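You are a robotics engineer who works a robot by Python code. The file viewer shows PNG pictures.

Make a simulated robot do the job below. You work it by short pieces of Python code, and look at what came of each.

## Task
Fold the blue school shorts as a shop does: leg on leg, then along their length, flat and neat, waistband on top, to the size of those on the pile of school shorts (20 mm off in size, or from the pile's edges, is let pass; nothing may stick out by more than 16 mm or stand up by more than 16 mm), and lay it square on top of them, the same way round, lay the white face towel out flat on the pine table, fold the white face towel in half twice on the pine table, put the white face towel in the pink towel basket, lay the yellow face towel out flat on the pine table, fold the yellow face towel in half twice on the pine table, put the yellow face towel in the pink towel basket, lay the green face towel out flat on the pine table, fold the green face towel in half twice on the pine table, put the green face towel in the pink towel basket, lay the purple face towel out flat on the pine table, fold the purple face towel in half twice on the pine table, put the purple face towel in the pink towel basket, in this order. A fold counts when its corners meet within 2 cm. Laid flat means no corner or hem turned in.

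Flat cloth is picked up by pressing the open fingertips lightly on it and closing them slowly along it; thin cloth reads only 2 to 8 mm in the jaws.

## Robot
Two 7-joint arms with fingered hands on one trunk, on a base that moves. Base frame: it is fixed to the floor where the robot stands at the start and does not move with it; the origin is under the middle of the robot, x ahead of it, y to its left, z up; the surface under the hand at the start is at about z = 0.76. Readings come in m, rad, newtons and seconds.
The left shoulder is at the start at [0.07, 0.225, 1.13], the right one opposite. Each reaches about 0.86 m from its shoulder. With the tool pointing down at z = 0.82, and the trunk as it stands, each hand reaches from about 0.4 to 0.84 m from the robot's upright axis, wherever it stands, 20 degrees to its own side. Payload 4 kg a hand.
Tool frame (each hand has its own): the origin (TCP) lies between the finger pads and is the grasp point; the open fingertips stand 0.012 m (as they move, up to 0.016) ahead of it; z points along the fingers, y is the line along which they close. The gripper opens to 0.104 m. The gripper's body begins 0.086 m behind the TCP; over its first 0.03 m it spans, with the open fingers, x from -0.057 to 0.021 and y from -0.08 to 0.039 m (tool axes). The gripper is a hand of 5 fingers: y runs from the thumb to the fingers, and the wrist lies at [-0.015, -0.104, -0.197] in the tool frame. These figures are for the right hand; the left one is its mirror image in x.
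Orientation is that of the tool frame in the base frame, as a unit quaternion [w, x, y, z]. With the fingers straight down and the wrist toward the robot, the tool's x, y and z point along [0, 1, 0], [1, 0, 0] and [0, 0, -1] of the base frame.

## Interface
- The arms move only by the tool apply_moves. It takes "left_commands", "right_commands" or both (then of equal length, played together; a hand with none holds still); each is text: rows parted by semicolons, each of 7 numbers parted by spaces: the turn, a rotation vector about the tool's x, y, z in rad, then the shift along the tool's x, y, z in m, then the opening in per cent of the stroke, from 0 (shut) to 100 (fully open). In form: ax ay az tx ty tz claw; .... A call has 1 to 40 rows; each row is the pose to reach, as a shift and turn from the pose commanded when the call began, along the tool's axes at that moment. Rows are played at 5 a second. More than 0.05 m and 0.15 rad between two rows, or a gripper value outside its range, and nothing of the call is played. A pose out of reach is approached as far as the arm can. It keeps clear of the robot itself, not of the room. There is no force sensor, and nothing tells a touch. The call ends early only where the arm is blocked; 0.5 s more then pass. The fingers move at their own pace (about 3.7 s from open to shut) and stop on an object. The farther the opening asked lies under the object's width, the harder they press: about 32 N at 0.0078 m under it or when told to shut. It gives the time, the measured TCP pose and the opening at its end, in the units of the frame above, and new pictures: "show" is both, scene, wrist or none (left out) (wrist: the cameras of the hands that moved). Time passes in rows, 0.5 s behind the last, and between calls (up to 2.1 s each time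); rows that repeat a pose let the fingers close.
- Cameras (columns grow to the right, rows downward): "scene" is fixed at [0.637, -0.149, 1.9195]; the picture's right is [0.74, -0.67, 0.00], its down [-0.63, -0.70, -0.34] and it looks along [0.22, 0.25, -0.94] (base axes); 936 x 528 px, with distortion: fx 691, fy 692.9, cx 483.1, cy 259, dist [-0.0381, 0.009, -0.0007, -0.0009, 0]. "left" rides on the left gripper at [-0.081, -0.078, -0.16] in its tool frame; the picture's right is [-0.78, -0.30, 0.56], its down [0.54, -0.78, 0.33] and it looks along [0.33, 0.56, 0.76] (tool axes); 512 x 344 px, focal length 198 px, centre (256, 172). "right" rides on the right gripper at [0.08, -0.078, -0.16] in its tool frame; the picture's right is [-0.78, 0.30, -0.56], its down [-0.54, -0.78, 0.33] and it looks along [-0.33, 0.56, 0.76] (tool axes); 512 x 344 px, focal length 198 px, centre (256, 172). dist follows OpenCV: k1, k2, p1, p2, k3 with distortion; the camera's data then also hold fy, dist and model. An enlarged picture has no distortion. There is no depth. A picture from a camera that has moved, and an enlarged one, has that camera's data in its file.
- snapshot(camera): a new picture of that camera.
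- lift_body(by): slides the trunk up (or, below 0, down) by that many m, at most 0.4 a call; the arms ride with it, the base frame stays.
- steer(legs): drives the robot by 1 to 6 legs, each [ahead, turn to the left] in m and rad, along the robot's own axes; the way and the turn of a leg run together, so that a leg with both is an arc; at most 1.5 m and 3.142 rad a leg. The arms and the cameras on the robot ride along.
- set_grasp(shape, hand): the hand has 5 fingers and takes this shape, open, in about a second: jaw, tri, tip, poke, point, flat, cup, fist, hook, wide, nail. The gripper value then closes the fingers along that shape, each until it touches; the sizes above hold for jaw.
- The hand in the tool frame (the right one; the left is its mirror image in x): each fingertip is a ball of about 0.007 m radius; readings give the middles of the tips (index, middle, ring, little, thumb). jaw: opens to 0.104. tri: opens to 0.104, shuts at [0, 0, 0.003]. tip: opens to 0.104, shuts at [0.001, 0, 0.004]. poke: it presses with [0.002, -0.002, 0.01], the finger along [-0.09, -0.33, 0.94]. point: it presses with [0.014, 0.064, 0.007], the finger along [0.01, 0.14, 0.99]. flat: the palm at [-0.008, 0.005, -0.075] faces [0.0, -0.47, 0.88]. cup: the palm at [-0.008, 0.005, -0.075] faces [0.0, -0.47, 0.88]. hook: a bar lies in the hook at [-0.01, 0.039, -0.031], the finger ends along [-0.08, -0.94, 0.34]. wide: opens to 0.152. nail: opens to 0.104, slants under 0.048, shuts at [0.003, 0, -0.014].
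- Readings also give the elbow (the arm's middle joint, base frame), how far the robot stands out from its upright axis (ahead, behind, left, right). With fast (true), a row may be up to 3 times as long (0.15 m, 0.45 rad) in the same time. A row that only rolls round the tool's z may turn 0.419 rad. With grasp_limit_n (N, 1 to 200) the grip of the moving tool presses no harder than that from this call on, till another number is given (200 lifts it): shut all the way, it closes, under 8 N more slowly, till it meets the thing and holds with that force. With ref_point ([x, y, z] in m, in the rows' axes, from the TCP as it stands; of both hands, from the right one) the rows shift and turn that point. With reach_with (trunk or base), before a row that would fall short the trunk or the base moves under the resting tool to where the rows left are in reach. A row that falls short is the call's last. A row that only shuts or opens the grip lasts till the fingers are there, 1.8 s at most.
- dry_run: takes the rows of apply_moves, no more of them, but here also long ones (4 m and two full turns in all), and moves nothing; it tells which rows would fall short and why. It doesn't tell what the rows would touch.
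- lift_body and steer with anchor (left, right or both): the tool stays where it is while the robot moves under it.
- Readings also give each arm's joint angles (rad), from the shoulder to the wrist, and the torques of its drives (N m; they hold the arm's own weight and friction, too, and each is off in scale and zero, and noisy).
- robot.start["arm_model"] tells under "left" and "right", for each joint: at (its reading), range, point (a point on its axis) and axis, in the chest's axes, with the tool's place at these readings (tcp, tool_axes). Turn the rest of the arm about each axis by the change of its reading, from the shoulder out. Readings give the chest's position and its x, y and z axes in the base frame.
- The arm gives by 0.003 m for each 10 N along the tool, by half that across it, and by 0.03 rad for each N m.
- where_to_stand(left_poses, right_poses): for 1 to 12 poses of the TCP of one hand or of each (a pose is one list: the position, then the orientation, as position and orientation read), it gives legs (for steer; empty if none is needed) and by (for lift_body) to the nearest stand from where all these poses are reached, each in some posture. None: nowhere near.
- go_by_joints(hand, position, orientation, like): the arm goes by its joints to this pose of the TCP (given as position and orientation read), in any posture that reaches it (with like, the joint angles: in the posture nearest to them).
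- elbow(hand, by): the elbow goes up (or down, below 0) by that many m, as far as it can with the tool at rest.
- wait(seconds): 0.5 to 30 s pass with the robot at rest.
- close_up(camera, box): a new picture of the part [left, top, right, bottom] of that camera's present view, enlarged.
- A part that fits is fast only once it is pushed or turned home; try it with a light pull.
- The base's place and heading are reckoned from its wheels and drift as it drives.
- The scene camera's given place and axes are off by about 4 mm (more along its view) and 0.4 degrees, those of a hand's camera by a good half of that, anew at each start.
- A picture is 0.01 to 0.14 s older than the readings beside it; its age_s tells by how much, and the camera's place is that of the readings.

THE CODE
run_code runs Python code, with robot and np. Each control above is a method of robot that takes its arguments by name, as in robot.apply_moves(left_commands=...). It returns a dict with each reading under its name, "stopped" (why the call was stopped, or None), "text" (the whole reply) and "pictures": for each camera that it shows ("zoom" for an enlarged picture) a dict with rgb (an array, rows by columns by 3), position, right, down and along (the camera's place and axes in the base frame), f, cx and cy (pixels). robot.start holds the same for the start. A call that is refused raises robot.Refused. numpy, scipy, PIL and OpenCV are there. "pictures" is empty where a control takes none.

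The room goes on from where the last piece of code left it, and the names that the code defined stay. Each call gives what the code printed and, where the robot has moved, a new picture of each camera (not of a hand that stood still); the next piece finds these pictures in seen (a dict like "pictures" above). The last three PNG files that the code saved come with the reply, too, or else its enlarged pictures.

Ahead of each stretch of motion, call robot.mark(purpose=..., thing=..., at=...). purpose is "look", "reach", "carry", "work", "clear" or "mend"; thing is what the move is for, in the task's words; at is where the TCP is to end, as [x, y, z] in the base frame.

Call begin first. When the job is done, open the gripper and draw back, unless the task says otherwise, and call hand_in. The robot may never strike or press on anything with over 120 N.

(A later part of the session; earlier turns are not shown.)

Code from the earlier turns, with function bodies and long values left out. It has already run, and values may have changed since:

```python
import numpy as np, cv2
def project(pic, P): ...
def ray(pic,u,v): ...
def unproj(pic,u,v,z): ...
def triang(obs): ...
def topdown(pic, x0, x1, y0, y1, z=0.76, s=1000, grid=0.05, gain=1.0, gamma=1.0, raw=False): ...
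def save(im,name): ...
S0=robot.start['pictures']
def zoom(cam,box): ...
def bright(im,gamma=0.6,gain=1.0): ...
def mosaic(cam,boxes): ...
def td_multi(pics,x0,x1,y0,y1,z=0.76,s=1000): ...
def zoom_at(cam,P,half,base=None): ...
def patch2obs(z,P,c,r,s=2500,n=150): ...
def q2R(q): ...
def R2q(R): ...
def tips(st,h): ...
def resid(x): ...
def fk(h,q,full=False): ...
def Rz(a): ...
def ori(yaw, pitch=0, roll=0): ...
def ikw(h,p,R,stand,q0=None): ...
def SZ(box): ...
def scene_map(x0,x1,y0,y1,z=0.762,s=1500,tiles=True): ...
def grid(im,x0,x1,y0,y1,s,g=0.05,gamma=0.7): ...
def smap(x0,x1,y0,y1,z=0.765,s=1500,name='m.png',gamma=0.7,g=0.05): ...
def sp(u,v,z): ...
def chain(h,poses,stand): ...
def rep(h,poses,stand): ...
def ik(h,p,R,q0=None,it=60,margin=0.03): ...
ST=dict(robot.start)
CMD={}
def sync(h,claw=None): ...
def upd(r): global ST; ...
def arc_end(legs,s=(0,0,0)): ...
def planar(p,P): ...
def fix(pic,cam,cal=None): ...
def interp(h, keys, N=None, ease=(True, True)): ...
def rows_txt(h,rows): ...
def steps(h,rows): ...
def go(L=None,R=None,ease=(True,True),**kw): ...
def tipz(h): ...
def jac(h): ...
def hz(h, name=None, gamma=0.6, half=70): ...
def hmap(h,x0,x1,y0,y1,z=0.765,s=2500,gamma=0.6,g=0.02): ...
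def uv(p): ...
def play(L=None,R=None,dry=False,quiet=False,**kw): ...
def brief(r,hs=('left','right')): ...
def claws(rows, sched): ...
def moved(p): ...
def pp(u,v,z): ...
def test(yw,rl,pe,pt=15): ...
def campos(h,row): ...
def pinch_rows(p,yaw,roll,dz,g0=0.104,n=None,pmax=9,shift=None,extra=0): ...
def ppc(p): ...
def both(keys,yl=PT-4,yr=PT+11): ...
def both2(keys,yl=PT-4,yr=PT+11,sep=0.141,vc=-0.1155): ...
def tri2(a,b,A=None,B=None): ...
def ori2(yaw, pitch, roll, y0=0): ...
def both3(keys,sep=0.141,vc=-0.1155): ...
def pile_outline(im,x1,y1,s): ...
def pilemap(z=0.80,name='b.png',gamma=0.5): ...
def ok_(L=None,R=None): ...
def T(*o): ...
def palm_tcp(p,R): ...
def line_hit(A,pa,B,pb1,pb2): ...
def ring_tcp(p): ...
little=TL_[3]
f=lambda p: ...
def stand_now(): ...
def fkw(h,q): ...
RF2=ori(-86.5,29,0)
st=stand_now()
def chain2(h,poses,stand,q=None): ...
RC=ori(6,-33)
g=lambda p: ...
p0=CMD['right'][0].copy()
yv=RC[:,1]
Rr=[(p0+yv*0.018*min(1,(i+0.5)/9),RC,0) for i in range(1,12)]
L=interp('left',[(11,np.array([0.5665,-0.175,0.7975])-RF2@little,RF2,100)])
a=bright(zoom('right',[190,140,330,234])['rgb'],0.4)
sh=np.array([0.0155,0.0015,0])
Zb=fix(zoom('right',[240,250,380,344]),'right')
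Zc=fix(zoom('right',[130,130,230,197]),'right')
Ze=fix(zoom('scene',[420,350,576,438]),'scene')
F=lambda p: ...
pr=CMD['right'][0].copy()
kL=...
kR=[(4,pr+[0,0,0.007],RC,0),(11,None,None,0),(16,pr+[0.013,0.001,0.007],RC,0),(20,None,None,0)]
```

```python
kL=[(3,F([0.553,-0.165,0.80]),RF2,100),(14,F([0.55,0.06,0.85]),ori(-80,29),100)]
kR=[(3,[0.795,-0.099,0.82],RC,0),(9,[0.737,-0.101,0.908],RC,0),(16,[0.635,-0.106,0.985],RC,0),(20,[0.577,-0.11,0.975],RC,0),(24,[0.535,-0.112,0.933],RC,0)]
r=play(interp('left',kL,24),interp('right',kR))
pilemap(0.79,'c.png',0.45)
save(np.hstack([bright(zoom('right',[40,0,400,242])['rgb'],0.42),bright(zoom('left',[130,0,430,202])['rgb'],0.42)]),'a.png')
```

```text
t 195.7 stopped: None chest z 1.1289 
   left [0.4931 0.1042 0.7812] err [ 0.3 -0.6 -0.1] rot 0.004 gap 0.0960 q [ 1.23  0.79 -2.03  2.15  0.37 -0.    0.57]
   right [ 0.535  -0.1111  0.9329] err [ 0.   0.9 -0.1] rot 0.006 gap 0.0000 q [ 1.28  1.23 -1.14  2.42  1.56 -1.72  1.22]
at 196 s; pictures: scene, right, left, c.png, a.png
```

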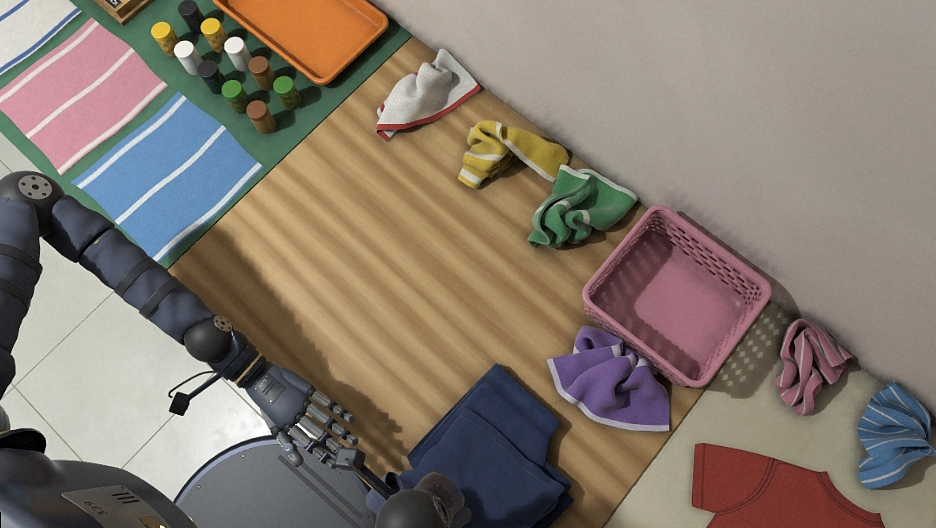

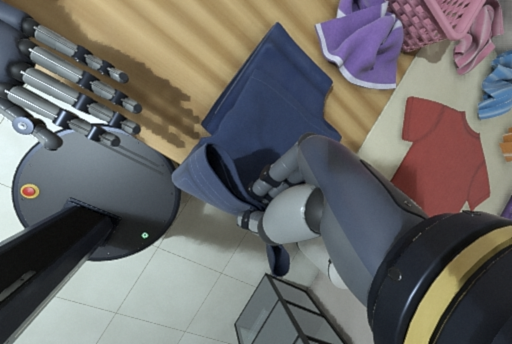

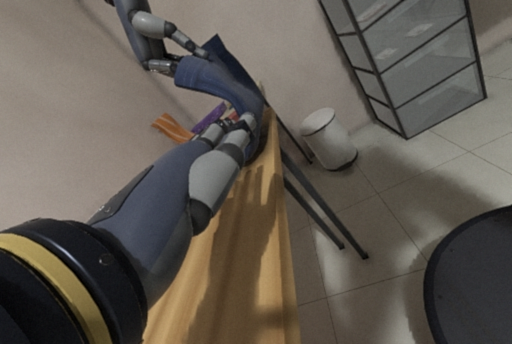

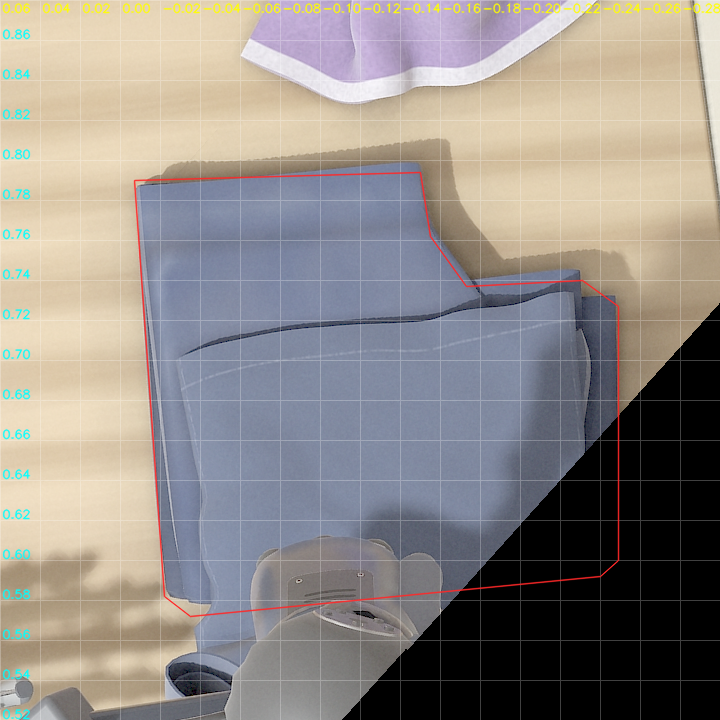

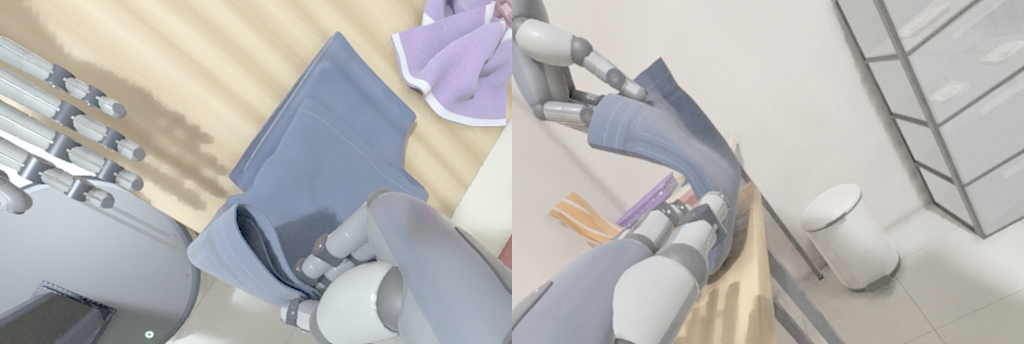

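```python
kR=[(5,[0.575,-0.108,0.968],RC,0),(9,[0.625,-0.104,0.962],RC,0),(15,[0.695,-0.098,0.912],RC,0),(23,[0.769,-0.092,0.813],RC,0)]
r=play(None,interp('right',kR))
def pile_outline(im,x1,y1,s):
    P=[(0.787,-0.009),(0.798,-0.149),(0.765,-0.155),(0.738,-0.173),(0.745,-0.229),(0.732,-0.248),(0.605,-0.248),(0.592,-0.238),(0.579,-0.033),(0.583,-0.022)]
    cv2.polylines(im,[np.array([[(y1-y)*s,(x1-x)*s] for x,y in P]).round().astype(np.int32)],True,(255,40,40),1,cv2.LINE_AA); return im
pilemap(0.80,'c.png',0.45)
save(np.hstack([bright(zoom('right',[0,100,363,344])['rgb'],0.42),bright(zoom('left',[130,30,330,164])['rgb'],0.42)]),'a.png')
```

```text
t 201.5 stopped: None chest z 1.1308 
   right [ 0.7686 -0.0913  0.8131] err [-0.4  0.7  0.1] rot 0.006 gap 0.0000 q [ 1.21  0.78 -1.3   1.44  1.27 -1.49  0.69]
at 201 s; pictures: scene, right, c.png, a.png
```

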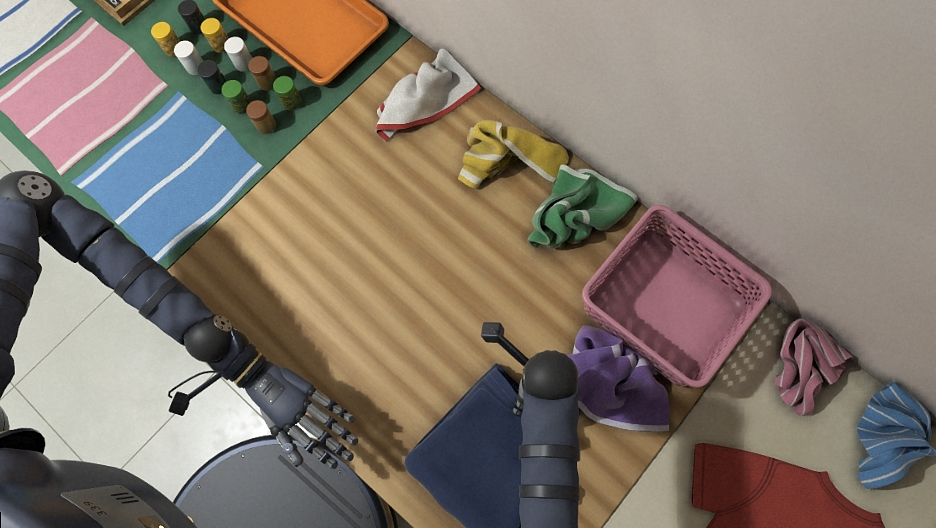

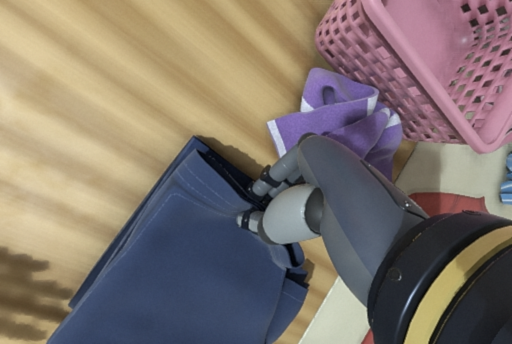

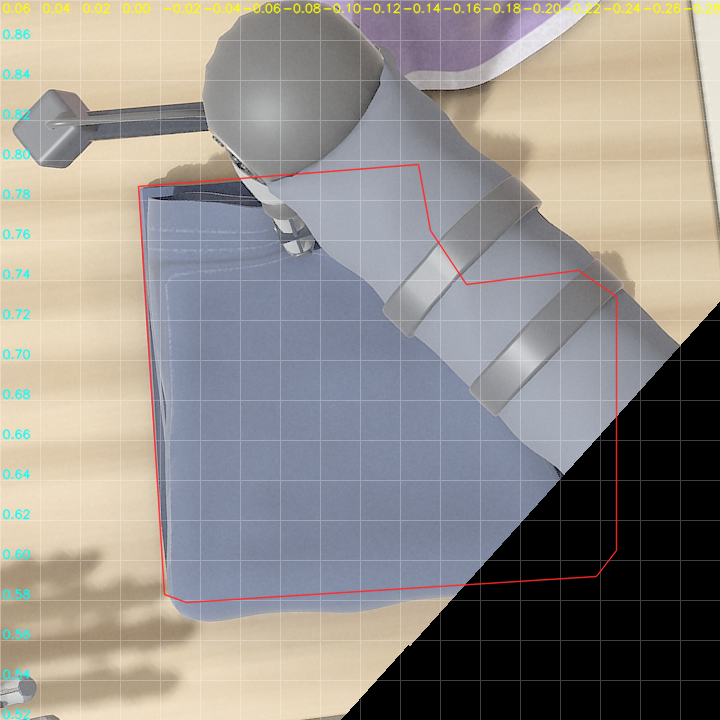

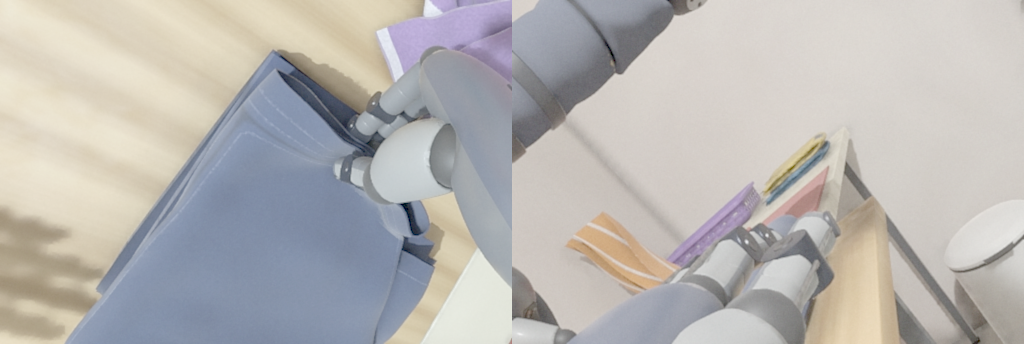

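```python
robot.mark(purpose='work',thing='blue school shorts',at=[0.605,-0.13,0.74])
RF=ori(-86,30,0)
kL=[(12,palm_tcp([0.605,-0.095,0.85],RF),RF,100),(18,palm_tcp([0.605,-0.10,0.806],RF),RF,100),(19,None,None,100)]
kR=[(5,[0.777,-0.092,0.811],RC,0),(19,None,None,0)]
r=go(kL,kR); tipz('left')
pilemap(0.80,'c.png',0.45)
```

```text
t 205.8 stopped: None chest z 1.1299 
   left [ 0.5981 -0.1351  0.7425] err [-1.2 -1.5  4. ] rot 0.007 gap 0.0000 q [ 1.22 -0.06 -2.01  1.33  0.28  0.12  0.96]
   right [ 0.7764 -0.0916  0.8114] err [-0.6  0.4  0.4] rot 0.006 gap 0.0000 q [ 1.21  0.76 -1.3   1.4   1.27 -1.49  0.67]
   left tips [[0.5904, -0.2068, 0.8133], [0.6149, -0.2163, 0.8128], [0.6362, -0.2065, 0.8129], [0.5588, -0.1642, 0.8116]]
at 206 s; pictures: scene, right, left, c.png
```

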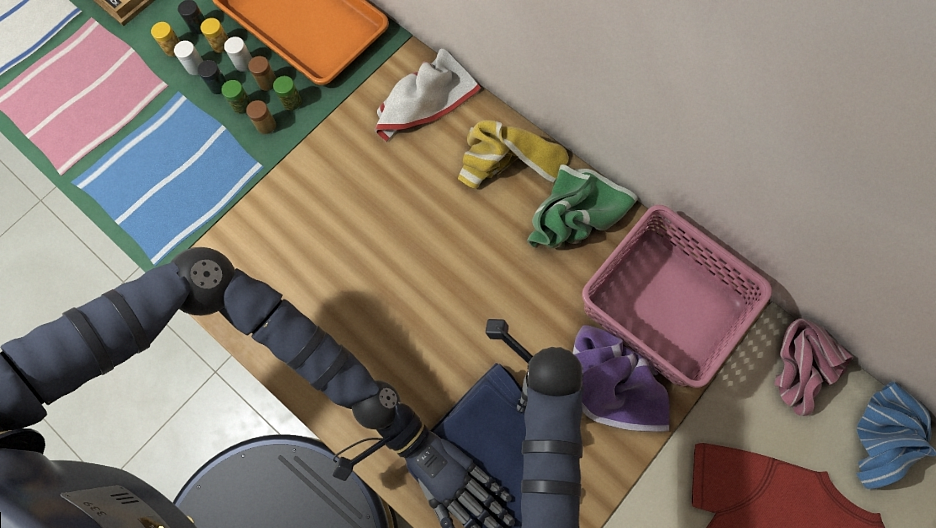

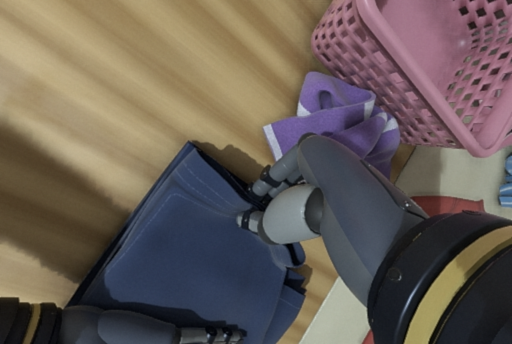

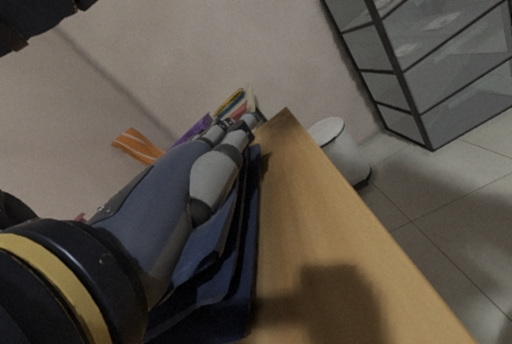

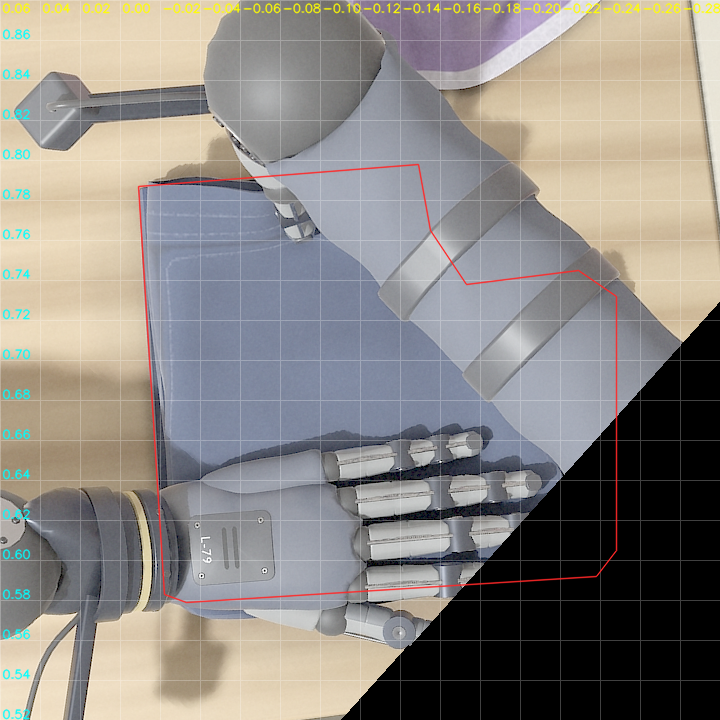

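```python
pr=CMD['right'][0].copy(); yv=RC[:,1]; RF3=ori(-86,26.5,0)
robot.mark(purpose='clear',thing='blue school shorts',at=[0.72,-0.31,0.96])
kL=[(4,palm_tcp([0.605,-0.10,0.8085],RF3),RF3,100),(14,None,None,100),(18,palm_tcp([0.605,-0.095,0.85],RF3),RF3,100),(30,[0.64,0.20,0.88],ori(-25,20),100)]
kR=[(6,pr-yv*0.012,RC,35),(13,pr-yv*0.012+[0.045,0,-0.003],RC,35),(17,pr+[0.04,-0.01,0.05],ori(8,-28),35),(30,[0.72,-0.31,0.96],ori(25,0),35)]
r=play(interp('left',kL),claws(interp('right',kR),{0:35}))
r=upd(robot.set_grasp(shape='jaw',hand='left')); sync('left',100)
pilemap(0.80,'c.png',0.45)
save(pile_outline(hmap('right',0.52,0.88,-0.30,0.06,z=0.80,s=2000,gamma=0.45),0.88,0.06,2000),'b.png')
```

```text
t 212.4 stopped: None chest z 1.1302 
   left [0.6399 0.2001 0.8799] err [-0.1  0.1 -0.1] rot 0.007 gap 0.0000 q [ 1.44  0.84 -1.82  2.32  0.27 -0.92  1.37]
   right [ 0.7194 -0.3097  0.9599] err [-0.6  0.3 -0.1] rot 0.005 gap 0.0365 q [ 1.16  1.67 -1.11  1.87  1.68 -0.96 -0.08]
at 213 s; pictures: scene, right, left, c.png, b.png
```

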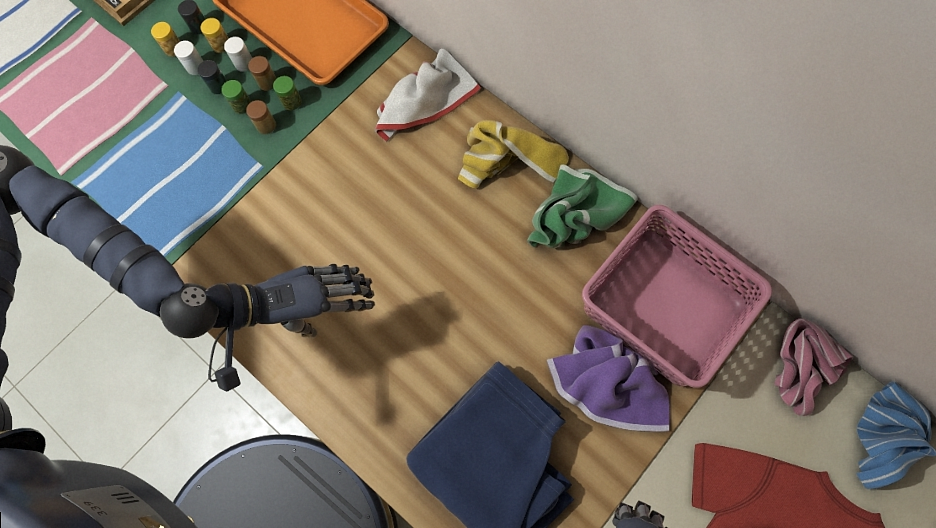

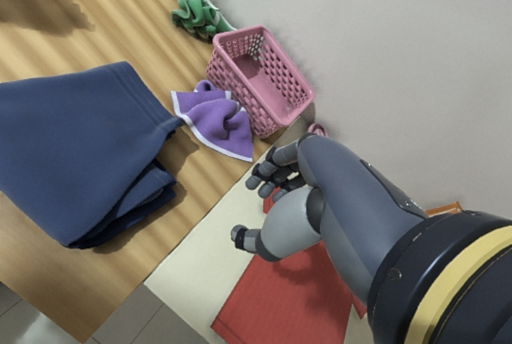

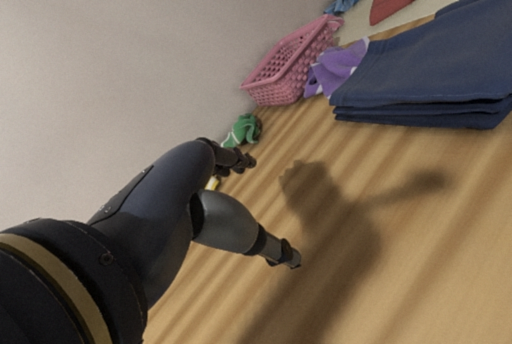

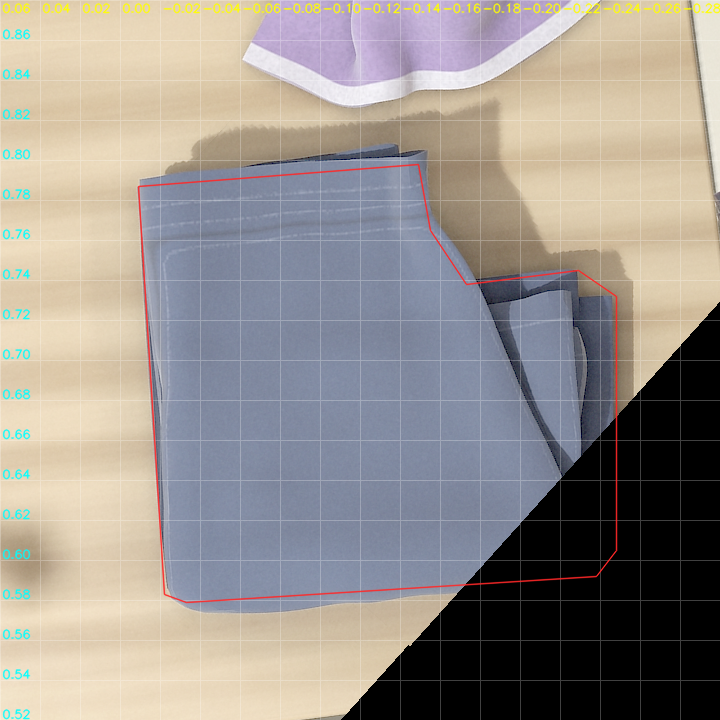

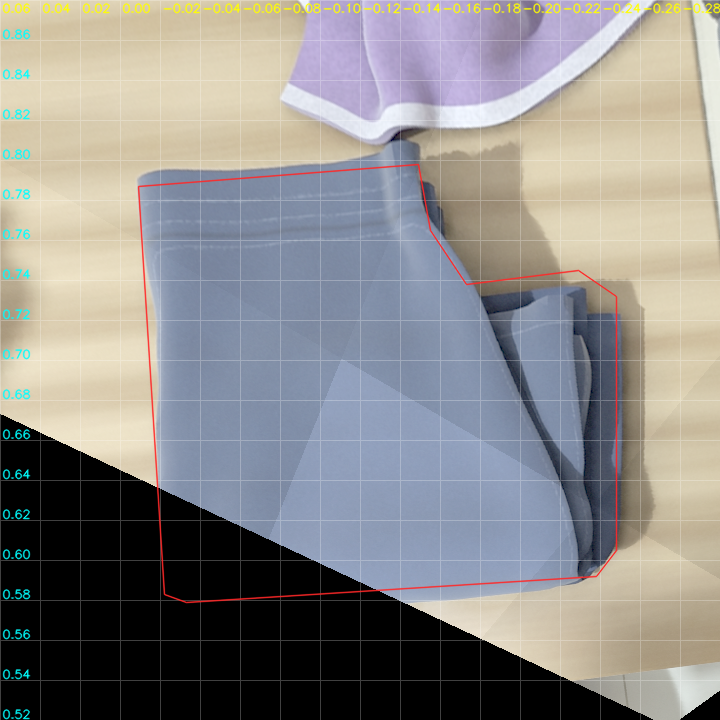

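```python
Ze=fix(zoom('scene',[462,352,618,440]),'scene'); save(bright(Ze['rgb'],0.38),'a.png')
Zb=fix(zoom('right',[135,95,221,153]),'right'); Zl2=fix(zoom('left',[320,25,440,106]),'left')
Zc=fix(zoom('right',[50,160,200,261]),'right'); Zd=fix(zoom('left',[382,50,512,137]),'left')
save(np.vstack([np.hstack([bright(Zb['rgb'],0.38),bright(Zl2['rgb'],0.38)]),np.hstack([bright(Zc['rgb'],0.38),bright(Zd['rgb'],0.35)])]),'b.png')
```

```text
at 213 s; pictures: a.png, b.png
```

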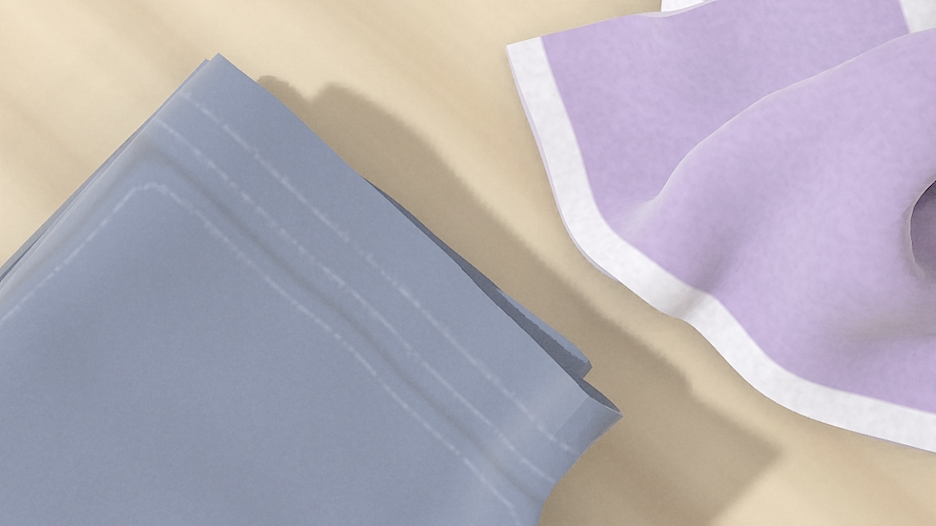

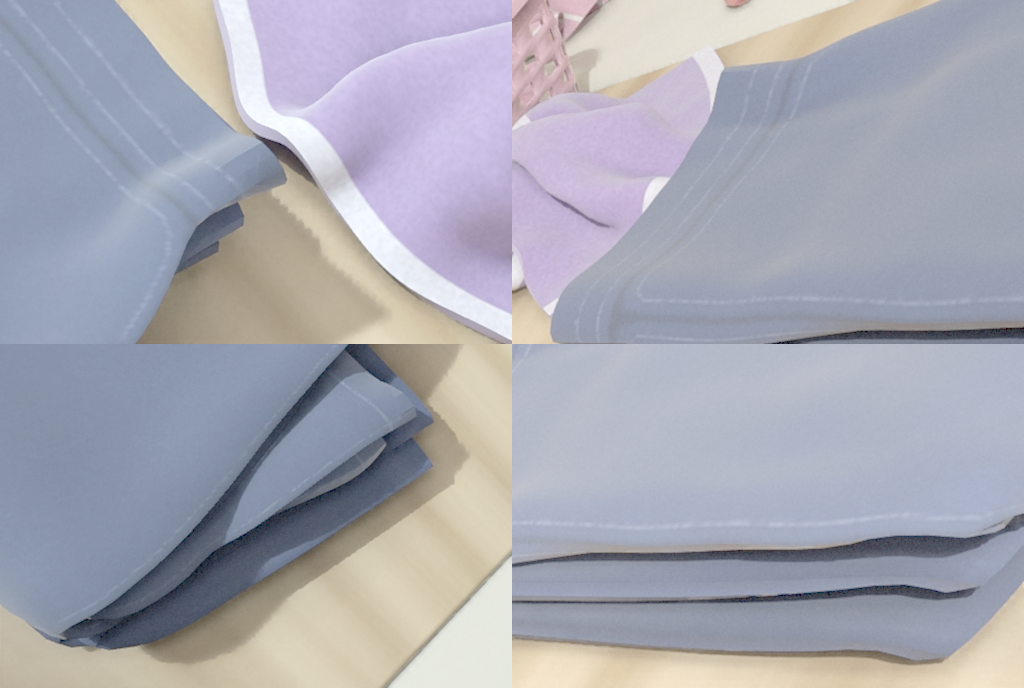

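```python
print('curl top',T((Zb,262,141),(Ze,592,398),(Zl2,722-512,70)))
print('curl seam',T((Zb,286,182),(Ze,622,414)))
print('stitch on curl',T((Zb,226,167),(Ze,551,440),(Zl2,757-512,70)))
print('left stitch corner',T((Zl2,637-512,297),(Ze,135,190)))
print('mid stitch',line_hit(Zb,(90,150),Ze,(370,370),(450,445)),line_hit(Zb,(100,40),Ze,(400,295),(470,357)))
```

```text
curl top [ 0.7967 -0.1454  0.8224] pile-frame [ 0.2144 -0.1397  0.8224] res 0.0016
curl seam [ 0.8034 -0.1532  0.807 ] pile-frame [ 0.2205 -0.1479  0.807 ] res 0.0004
stitch on curl [ 0.783  -0.1467  0.8183] pile-frame [ 0.2007 -0.1399  0.8183] res 0.0010
left stitch corner [ 0.7472 -0.0236  0.8113] pile-frame [ 0.1746 -0.0144  0.8113] res 0.0003
mid stitch [ 0.765  -0.1187  0.7941] [ 0.7818 -0.0949  0.8061]
at 213 s; pictures: none, as the robot has not moved
```

```python
robot.mark(purpose='work',thing='blue school shorts',at=[0.7805,-0.162,0.801])
RC=ori(84,0,0)
kR=[(14,[0.7805,-0.153,0.85],RC,8),(17,[0.7805,-0.154,0.828],RC,8),(22,[0.7805,-0.1625,0.8015],RC,8),(28,None,None,8)]
r=play(None,claws(interp('right',kR),{0:8})); tipz('right')
a=bright(zoom('right',[190,150,310,231])['rgb'],0.42)
robot.mark(purpose='clear',thing='blue school shorts',at=[0.78,-0.22,0.88])
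r=go(None,[(4,[0.7805,-0.1635,0.835],RC,8),(9,[0.78,-0.22,0.88],ori(70,5),8)])
Zb=fix(zoom('right',[180,130,266,188]),'right'); Ze=fix(zoom('scene',[462,352,618,440]),'scene')
save(np.hstack([a,bright(Zb['rgb'],0.42)]),'a.png'); save(bright(Ze['rgb'],0.38),'b.png')
```

```text
t 219.0 stopped: None chest z 1.13 
   right [ 0.7808 -0.1602  0.8049] err [0.3 2.3 3.4] rot 0.011 gap 0.0072 q [ 1.05  1.03 -1.18  1.35  1.93 -1.15 -1.19]
   right tips [[0.7762, -0.1491, 0.801], [0.7926, -0.1509, 0.801], [0.8101, -0.1513, 0.8036], [0.7791, -0.1719, 0.802]]
t 221.3 stopped: None chest z 1.1299 
   right [ 0.7801 -0.2189  0.8797] err [ 0.1  1.1 -0.3] rot 0.006 gap 0.0072 q [ 1.08  1.24 -1.12  1.45  2.04 -1.11 -1.05]
at 221 s; pictures: scene, right, a.png, b.png
```

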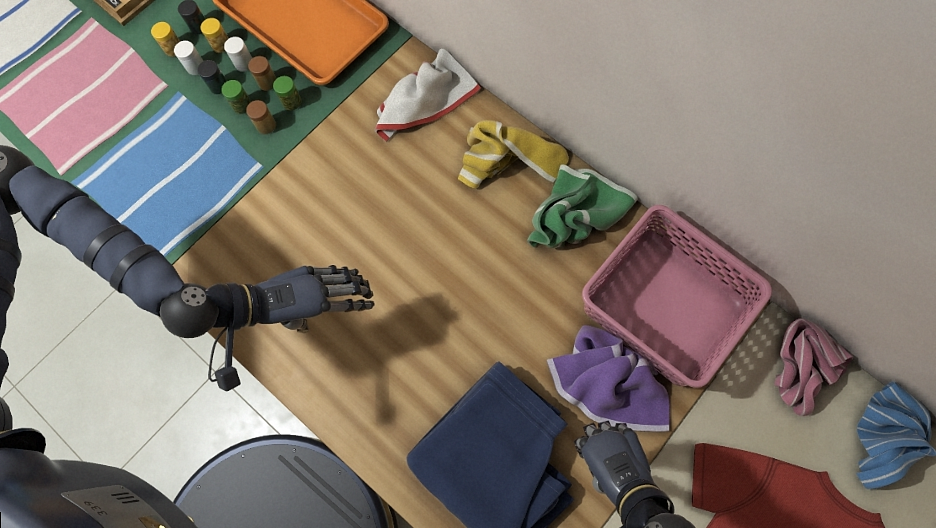

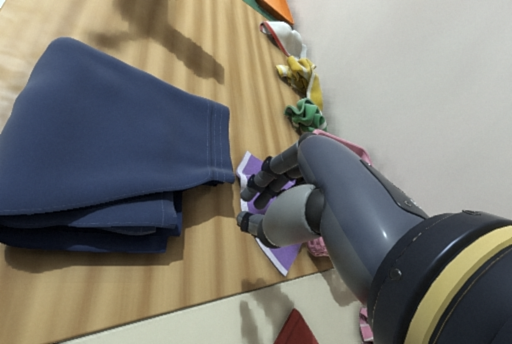

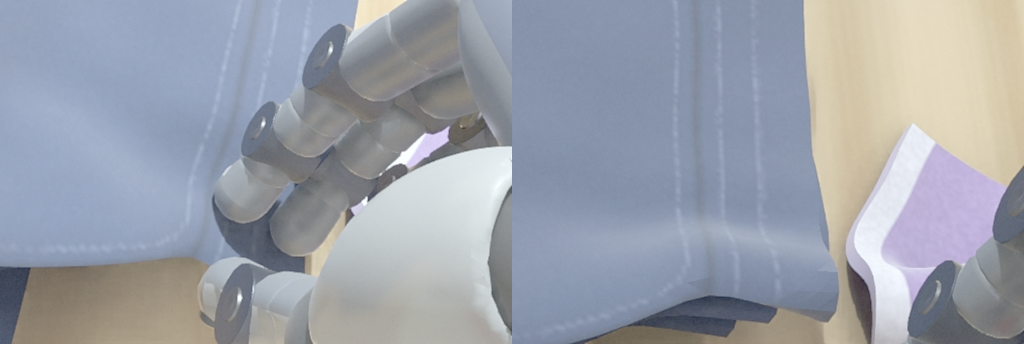

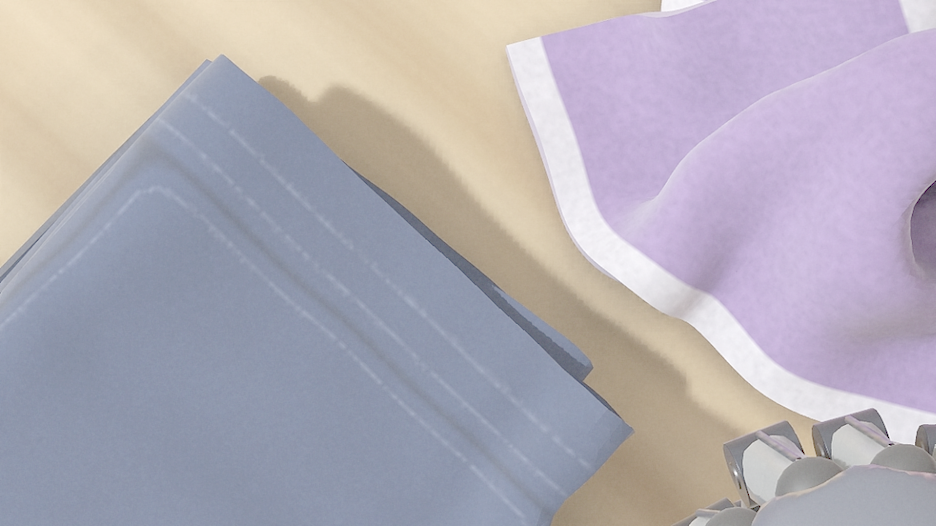

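```python
print('seam corner',T((Zb,830-512,320),(Ze,633,430)),'top',T((Zb,838-512,272),(Ze,610,408)))
print('stitch',T((Zb,778-512,268),(Ze,570,450)))
smap(0.86,1.22,-0.05,0.60,z=0.77,s=1800,name='a.png',gamma=0.9)
save(zoom('scene',[345,35,525,150])['rgb'],'b.png')
```

```text
seam corner [ 0.8032 -0.1579  0.8012] pile-frame [ 0.2199 -0.1527  0.8012] res 0.0007 top [ 0.8009 -0.1495  0.8098] pile-frame [ 0.2182 -0.144   0.8098] res 0.0013
stitch [ 0.7862 -0.1504  0.8063] pile-frame [ 0.2036 -0.1438  0.8063] res 0.0010
map: x=1.220-row/1800  y=0.600-col/1800
at 221 s; pictures: a.png, b.png
```

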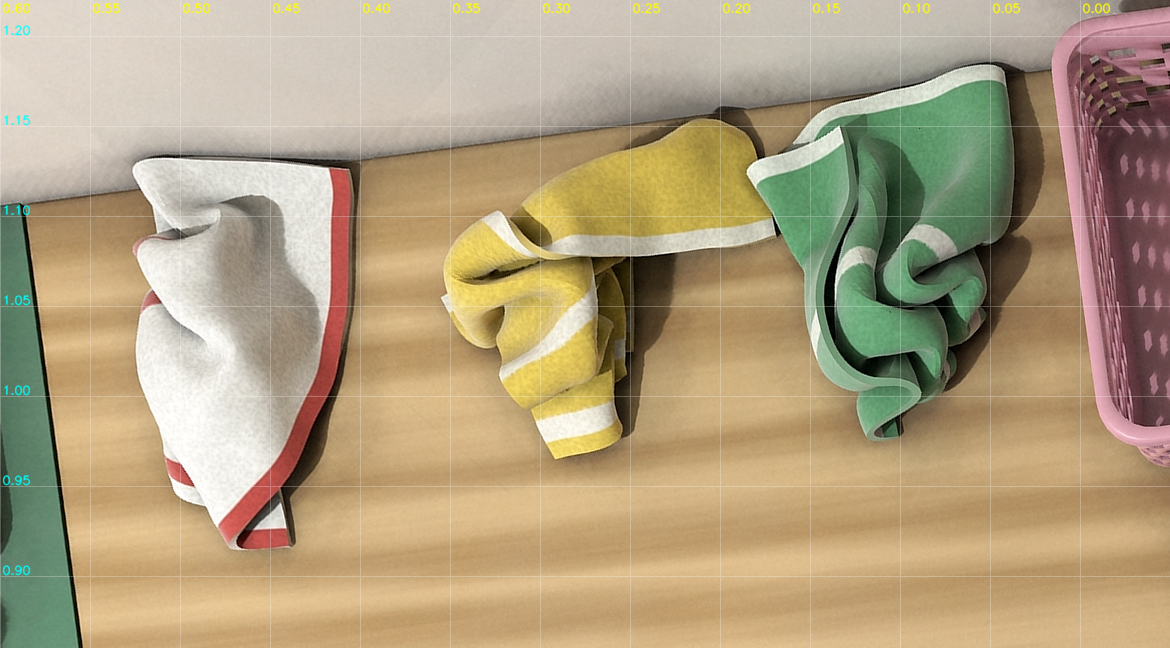

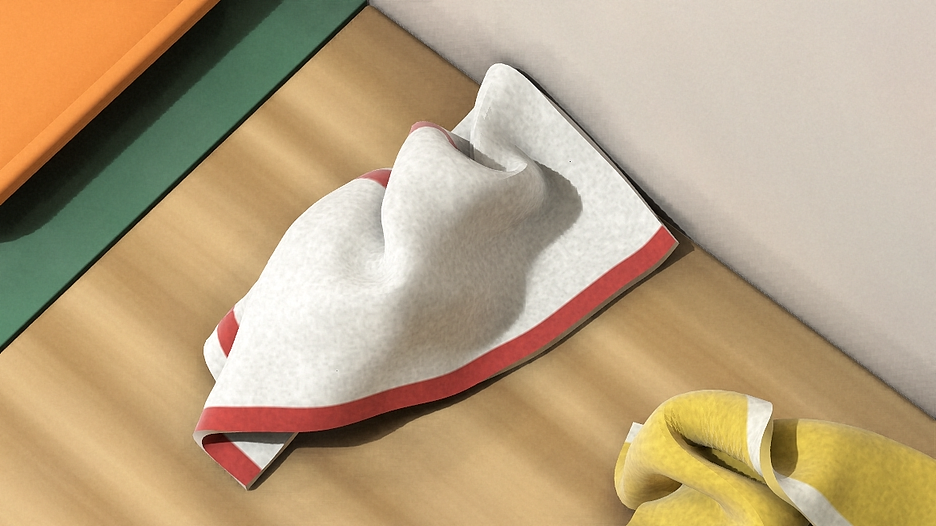

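```python
Zs=fix(zoom('scene',[570,195,800,395]),'scene'); save(Zs['rgb'],'a.png')
Zk=moved(fix(S0['right'],'right')); print(Zs['f'],Zs['cx'],Zs['cy'])
a=cv2.resize(S0['right']['rgb'][30:140,180:290],None,fx=5,fy=5,interpolation=cv2.INTER_CUBIC); save(a,'b.png')
for dx in (0.08,0.10,0.13):
  for dz in (0,0.05):
    s=(st[0]+dx,st[1]+dx*0.158,st[2],1.13+dz)
    print(dx,dz,'L',chain2('left',[((0.925,0.447,0.772),ori(20)),((0.63,0.32,0.772),ori(-25)),((0.63,0.32,1.05),ori(-25,15)),((0.88,0.35,0.772),ori(-20)),((0.98,0.28,0.772),ori(0))],s))
    print('       R',chain2('right',[((0.86,0.36,0.772),ori(70)),((0.66,0.08,0.772),ori(35)),((0.66,0.08,1.05),ori(35,15)),((0.9,0.1,0.772),ori(30)),((1.03,-0.11,0.80),ori(7,-10)),((0.99,0.11,0.772),ori(20))],s))
```

```text
1803.5 -63.6 167.6
0.08 0 L 0/j3 0.91  0/j4 0.19  15/j4 0.03  0/j3 1.03  0/j2 0.63
       R 0/j2 0.20  0/j4 0.20  22/j4 0.03  0/j3 0.89  0/j4 0.79  0/j2 0.72
0.08 0.05 L 0/j3 0.93  0/j4 0.30  25/j4 0.03  0/j2 1.03  0/j2 0.57
       R 0/j2 0.09  0/j4 0.31  34/j4 0.03  0/j3 0.90  0/j4 0.67  0/j2 0.67
0.1 0 L 0/j3 0.91  0/j4 0.14  28/j4 0.03  0/j4 1.02  0/j2 0.69
       R 0/j2 0.27  0/j4 0.15  35/j4 0.03  0/j3 0.88  0/j3 0.94  0/j2 0.78
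0.1 0.05 L 0/j3 0.92  0/j4 0.25  40/j4 0.03  0/j3 1.02  0/j2 0.64
       R 0/j2 0.21  0/j4 0.26  48/j4 0.03  0/j3 0.89  0/j4 0.85  0/j2 0.73
0.13 0 L 0/j3 0.90  0/j4 0.05  48/j4 0.03  0/j4 0.88  0/j2 0.77
       R 0/j2 0.34  0/j4 0.07  53/j4 0.03  0/j4 0.81  0/j3 0.91  0/j2 0.85
0.13 0.05 L 0/j3 0.91  0/j4 0.17  61/j4 0.03  0/j4 0.97  0/j2 0.73
       R 0/j2 0.30  0/j4 0.19  68/j4 0.03  0/j3 0.88  0/j3 0.93  0/j2 0.81
at 221 s; pictures: a.png, b.png
```

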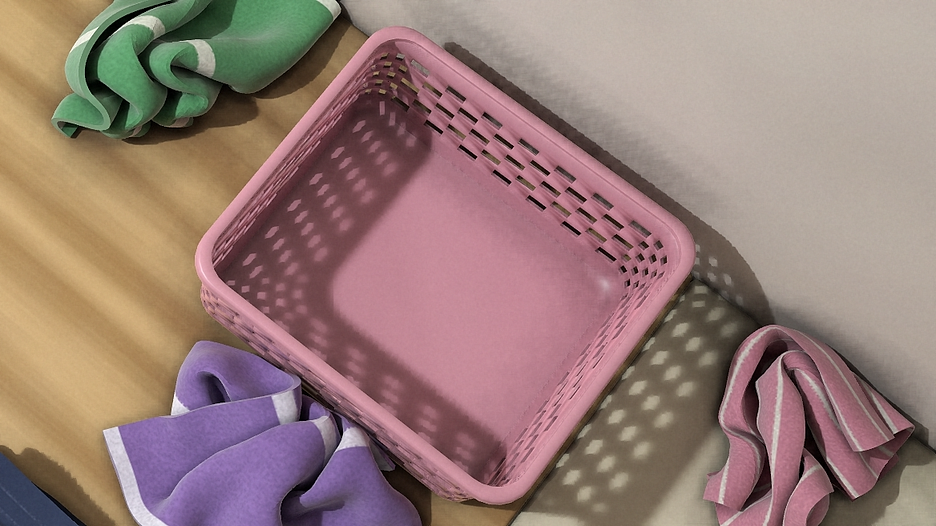

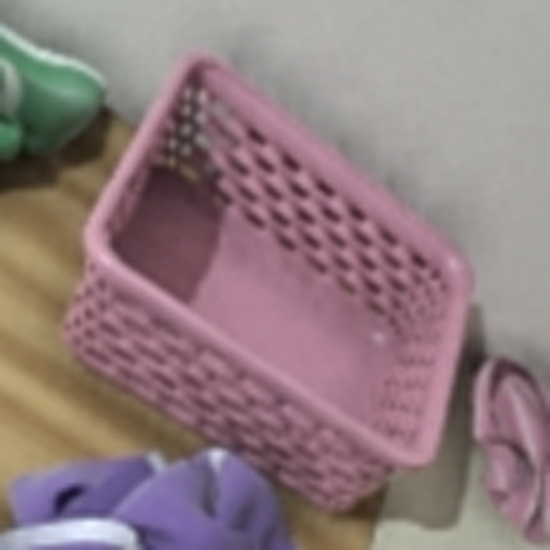

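```python
for n,a,b in (('far-left',(390,36),(220,42)),('far-right',(684,243),(272.4,85)),('near-right',(500,494),(264,121)),('near-left',(205,262),(199,79))):
    P,res=triang([(Zs,*a),(Zk,*b)]); print(n,P,np.round(res,4))
robot.mark(purpose='reach',thing='white face towel',at=[0.925,0.447,0.773])
r=go([(12,[0.72,0.36,0.90],ori(5,5),100)],[(12,[0.68,-0.04,0.95],ori(40,0),8)])
r=upd(robot.steer(legs=[[0.09,0.0]])); print(r['robot x, y, heading'],r['stopped'])
for h in ('left','right'):
    r=upd(robot.set_grasp(shape='tip',hand=h)); print(r[h+'_fingertips'],r[h+'_finger_gap'])
for h in ('left','right'): sync(h,100)
print(ST['left_position'],ST['right_position'])
```

```text
far-left [ 1.1484 -0.0068  0.8604] [0.0006 0.0006]
far-right [ 1.1856 -0.2245  0.8503] [0.0034 0.0034]
near-right [ 0.9836 -0.248   0.8627] [0.0002 0.0002]
near-left [ 0.9572 -0.032   0.8561] [0.001 0.001]
t 224.0 stopped: None chest z 1.1291 
   left [0.7202 0.3603 0.9013] err [0.2 0.3 1.3] rot 0.007 gap 0.0990 q [ 1.66  0.93 -1.81  2.    0.84 -1.06  1.24]
   right [ 0.6808 -0.039   0.9504] err [0.8 1.  0.4] rot 0.006 gap 0.0072 q [ 1.31  1.14 -1.2   2.23  1.22 -1.18  0.58]
[0.2775, 0.0929, 0.161] None
[[-0.0007, 0.0576, 0.0017], [0.0092, -0.0037, -0.045], [0.0254, -0.0071, -0.051], [0.0366, -0.0076, -0.0546], [-0.0007, -0.0588, 0.0012]] 0.0977
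[[0.0008, 0.0576, 0.0017], [-0.0086, -0.0053, -0.0449], [-0.0253, -0.0064, -0.0531], [-0.0364, -0.0092, -0.0577], [-0.0002, -0.0573, 0.0027]] 0.0982
[0.8082, 0.3743, 0.901] [0.7695, -0.026, 0.9504]
at 228 s; pictures: scene, right, left
```

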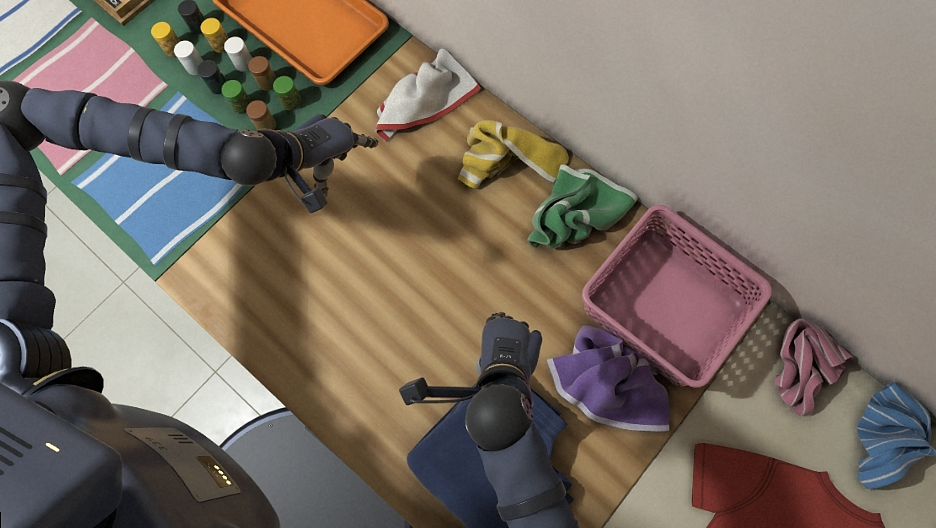

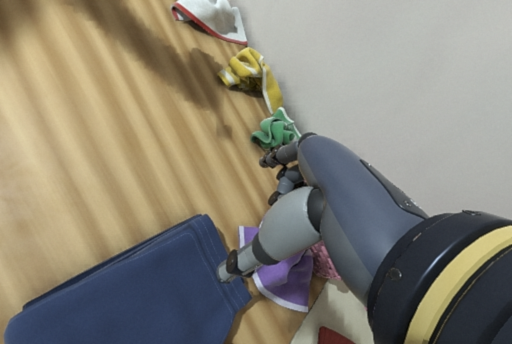

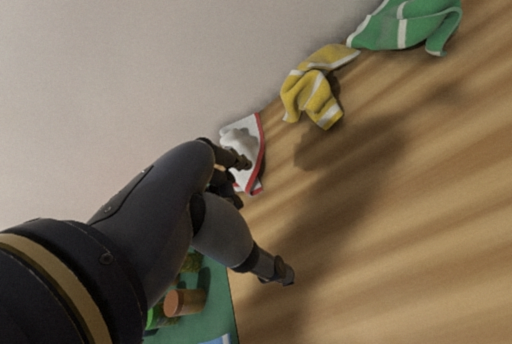

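```python
def compare(P,cams,half=0.03,s=3000,gamma=0.7):
    row=[]
    for cam in cams:
        base=robot.snapshot(camera=cam)['pictures'][cam]
        u,v=project(fix(base,cam),np.array(P)); h,w=base['rgb'].shape[:2]; n=int(round(2*half*s))
        if 3<u<w-3 and 3<v<h-3:
            z=zoom_at(cam,P,80 if cam=='scene' else 45,fix(base,cam))
            im=topdown(fix(z,cam),P[0]-half,P[0]+half,P[1]-half,P[1]+half,z=P[2],s=s,raw=True)
        else: im=np.zeros((n,n,3),np.uint8)
        im=bright(im,gamma).copy(); cv2.line(im,(n//2,0),(n//2,n),(255,0,0),1); cv2.line(im,(0,n//2),(n,n//2),(255,0,0),1); row.append(im)
    return np.vstack(row)
save(np.hstack([compare(P,('scene','left','right')) for P in [(0.917,0.44,0.765),(1.126,0.406,0.775),(0.966,0.29,0.765),(0.851,-0.061,0.768),(0.79,-0.01,0.80),(0.93,-0.245,0.765)]]),'a.png')
Za=fix(zoom('left',[205,150,291,208]),'left'); Zb=fix(zoom('right',[160,0,250,60]),'right')
save(np.hstack([Za['rgb'],Zb['rgb']]),'b.png')
```

```text
at 241 s; pictures: a.png, b.png
```

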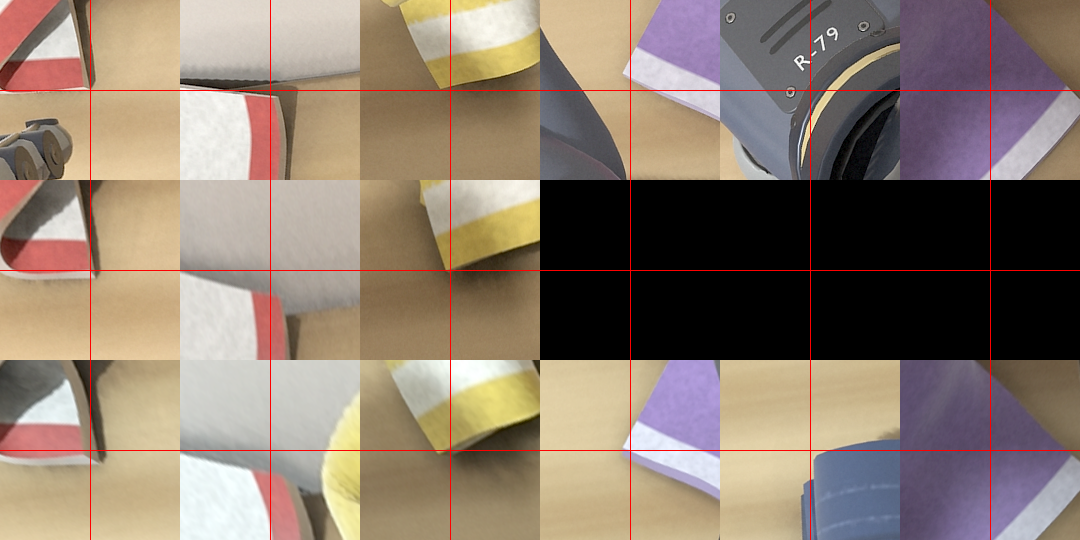

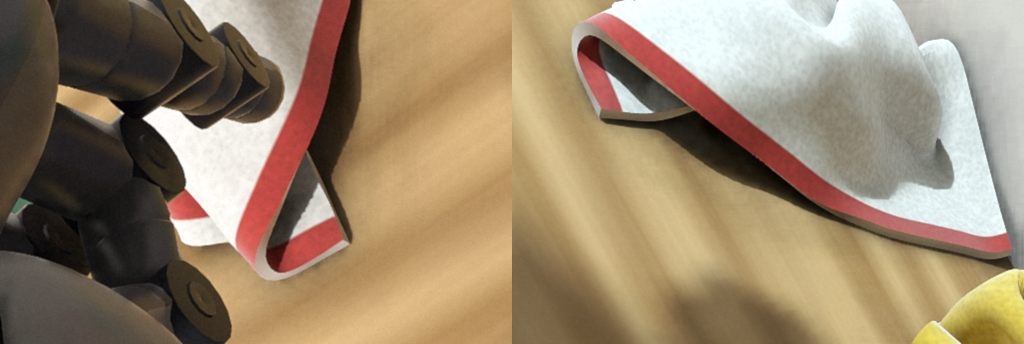

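```python
import inspect
p=robot.snapshot(camera='scene')['pictures']['scene']; save(p['rgb'],'s.png')
smap(0.5,1.25,-0.35,0.65,0.765,1100,'m.png',0.8)
save(hmap('left',0.85,1.18,0.2,0.58,0.765,2400,0.9),'l.png')
```

```text
map: x=1.250-row/1100  y=0.650-col/1100
at 247 s; pictures: s.png, m.png, l.png
```

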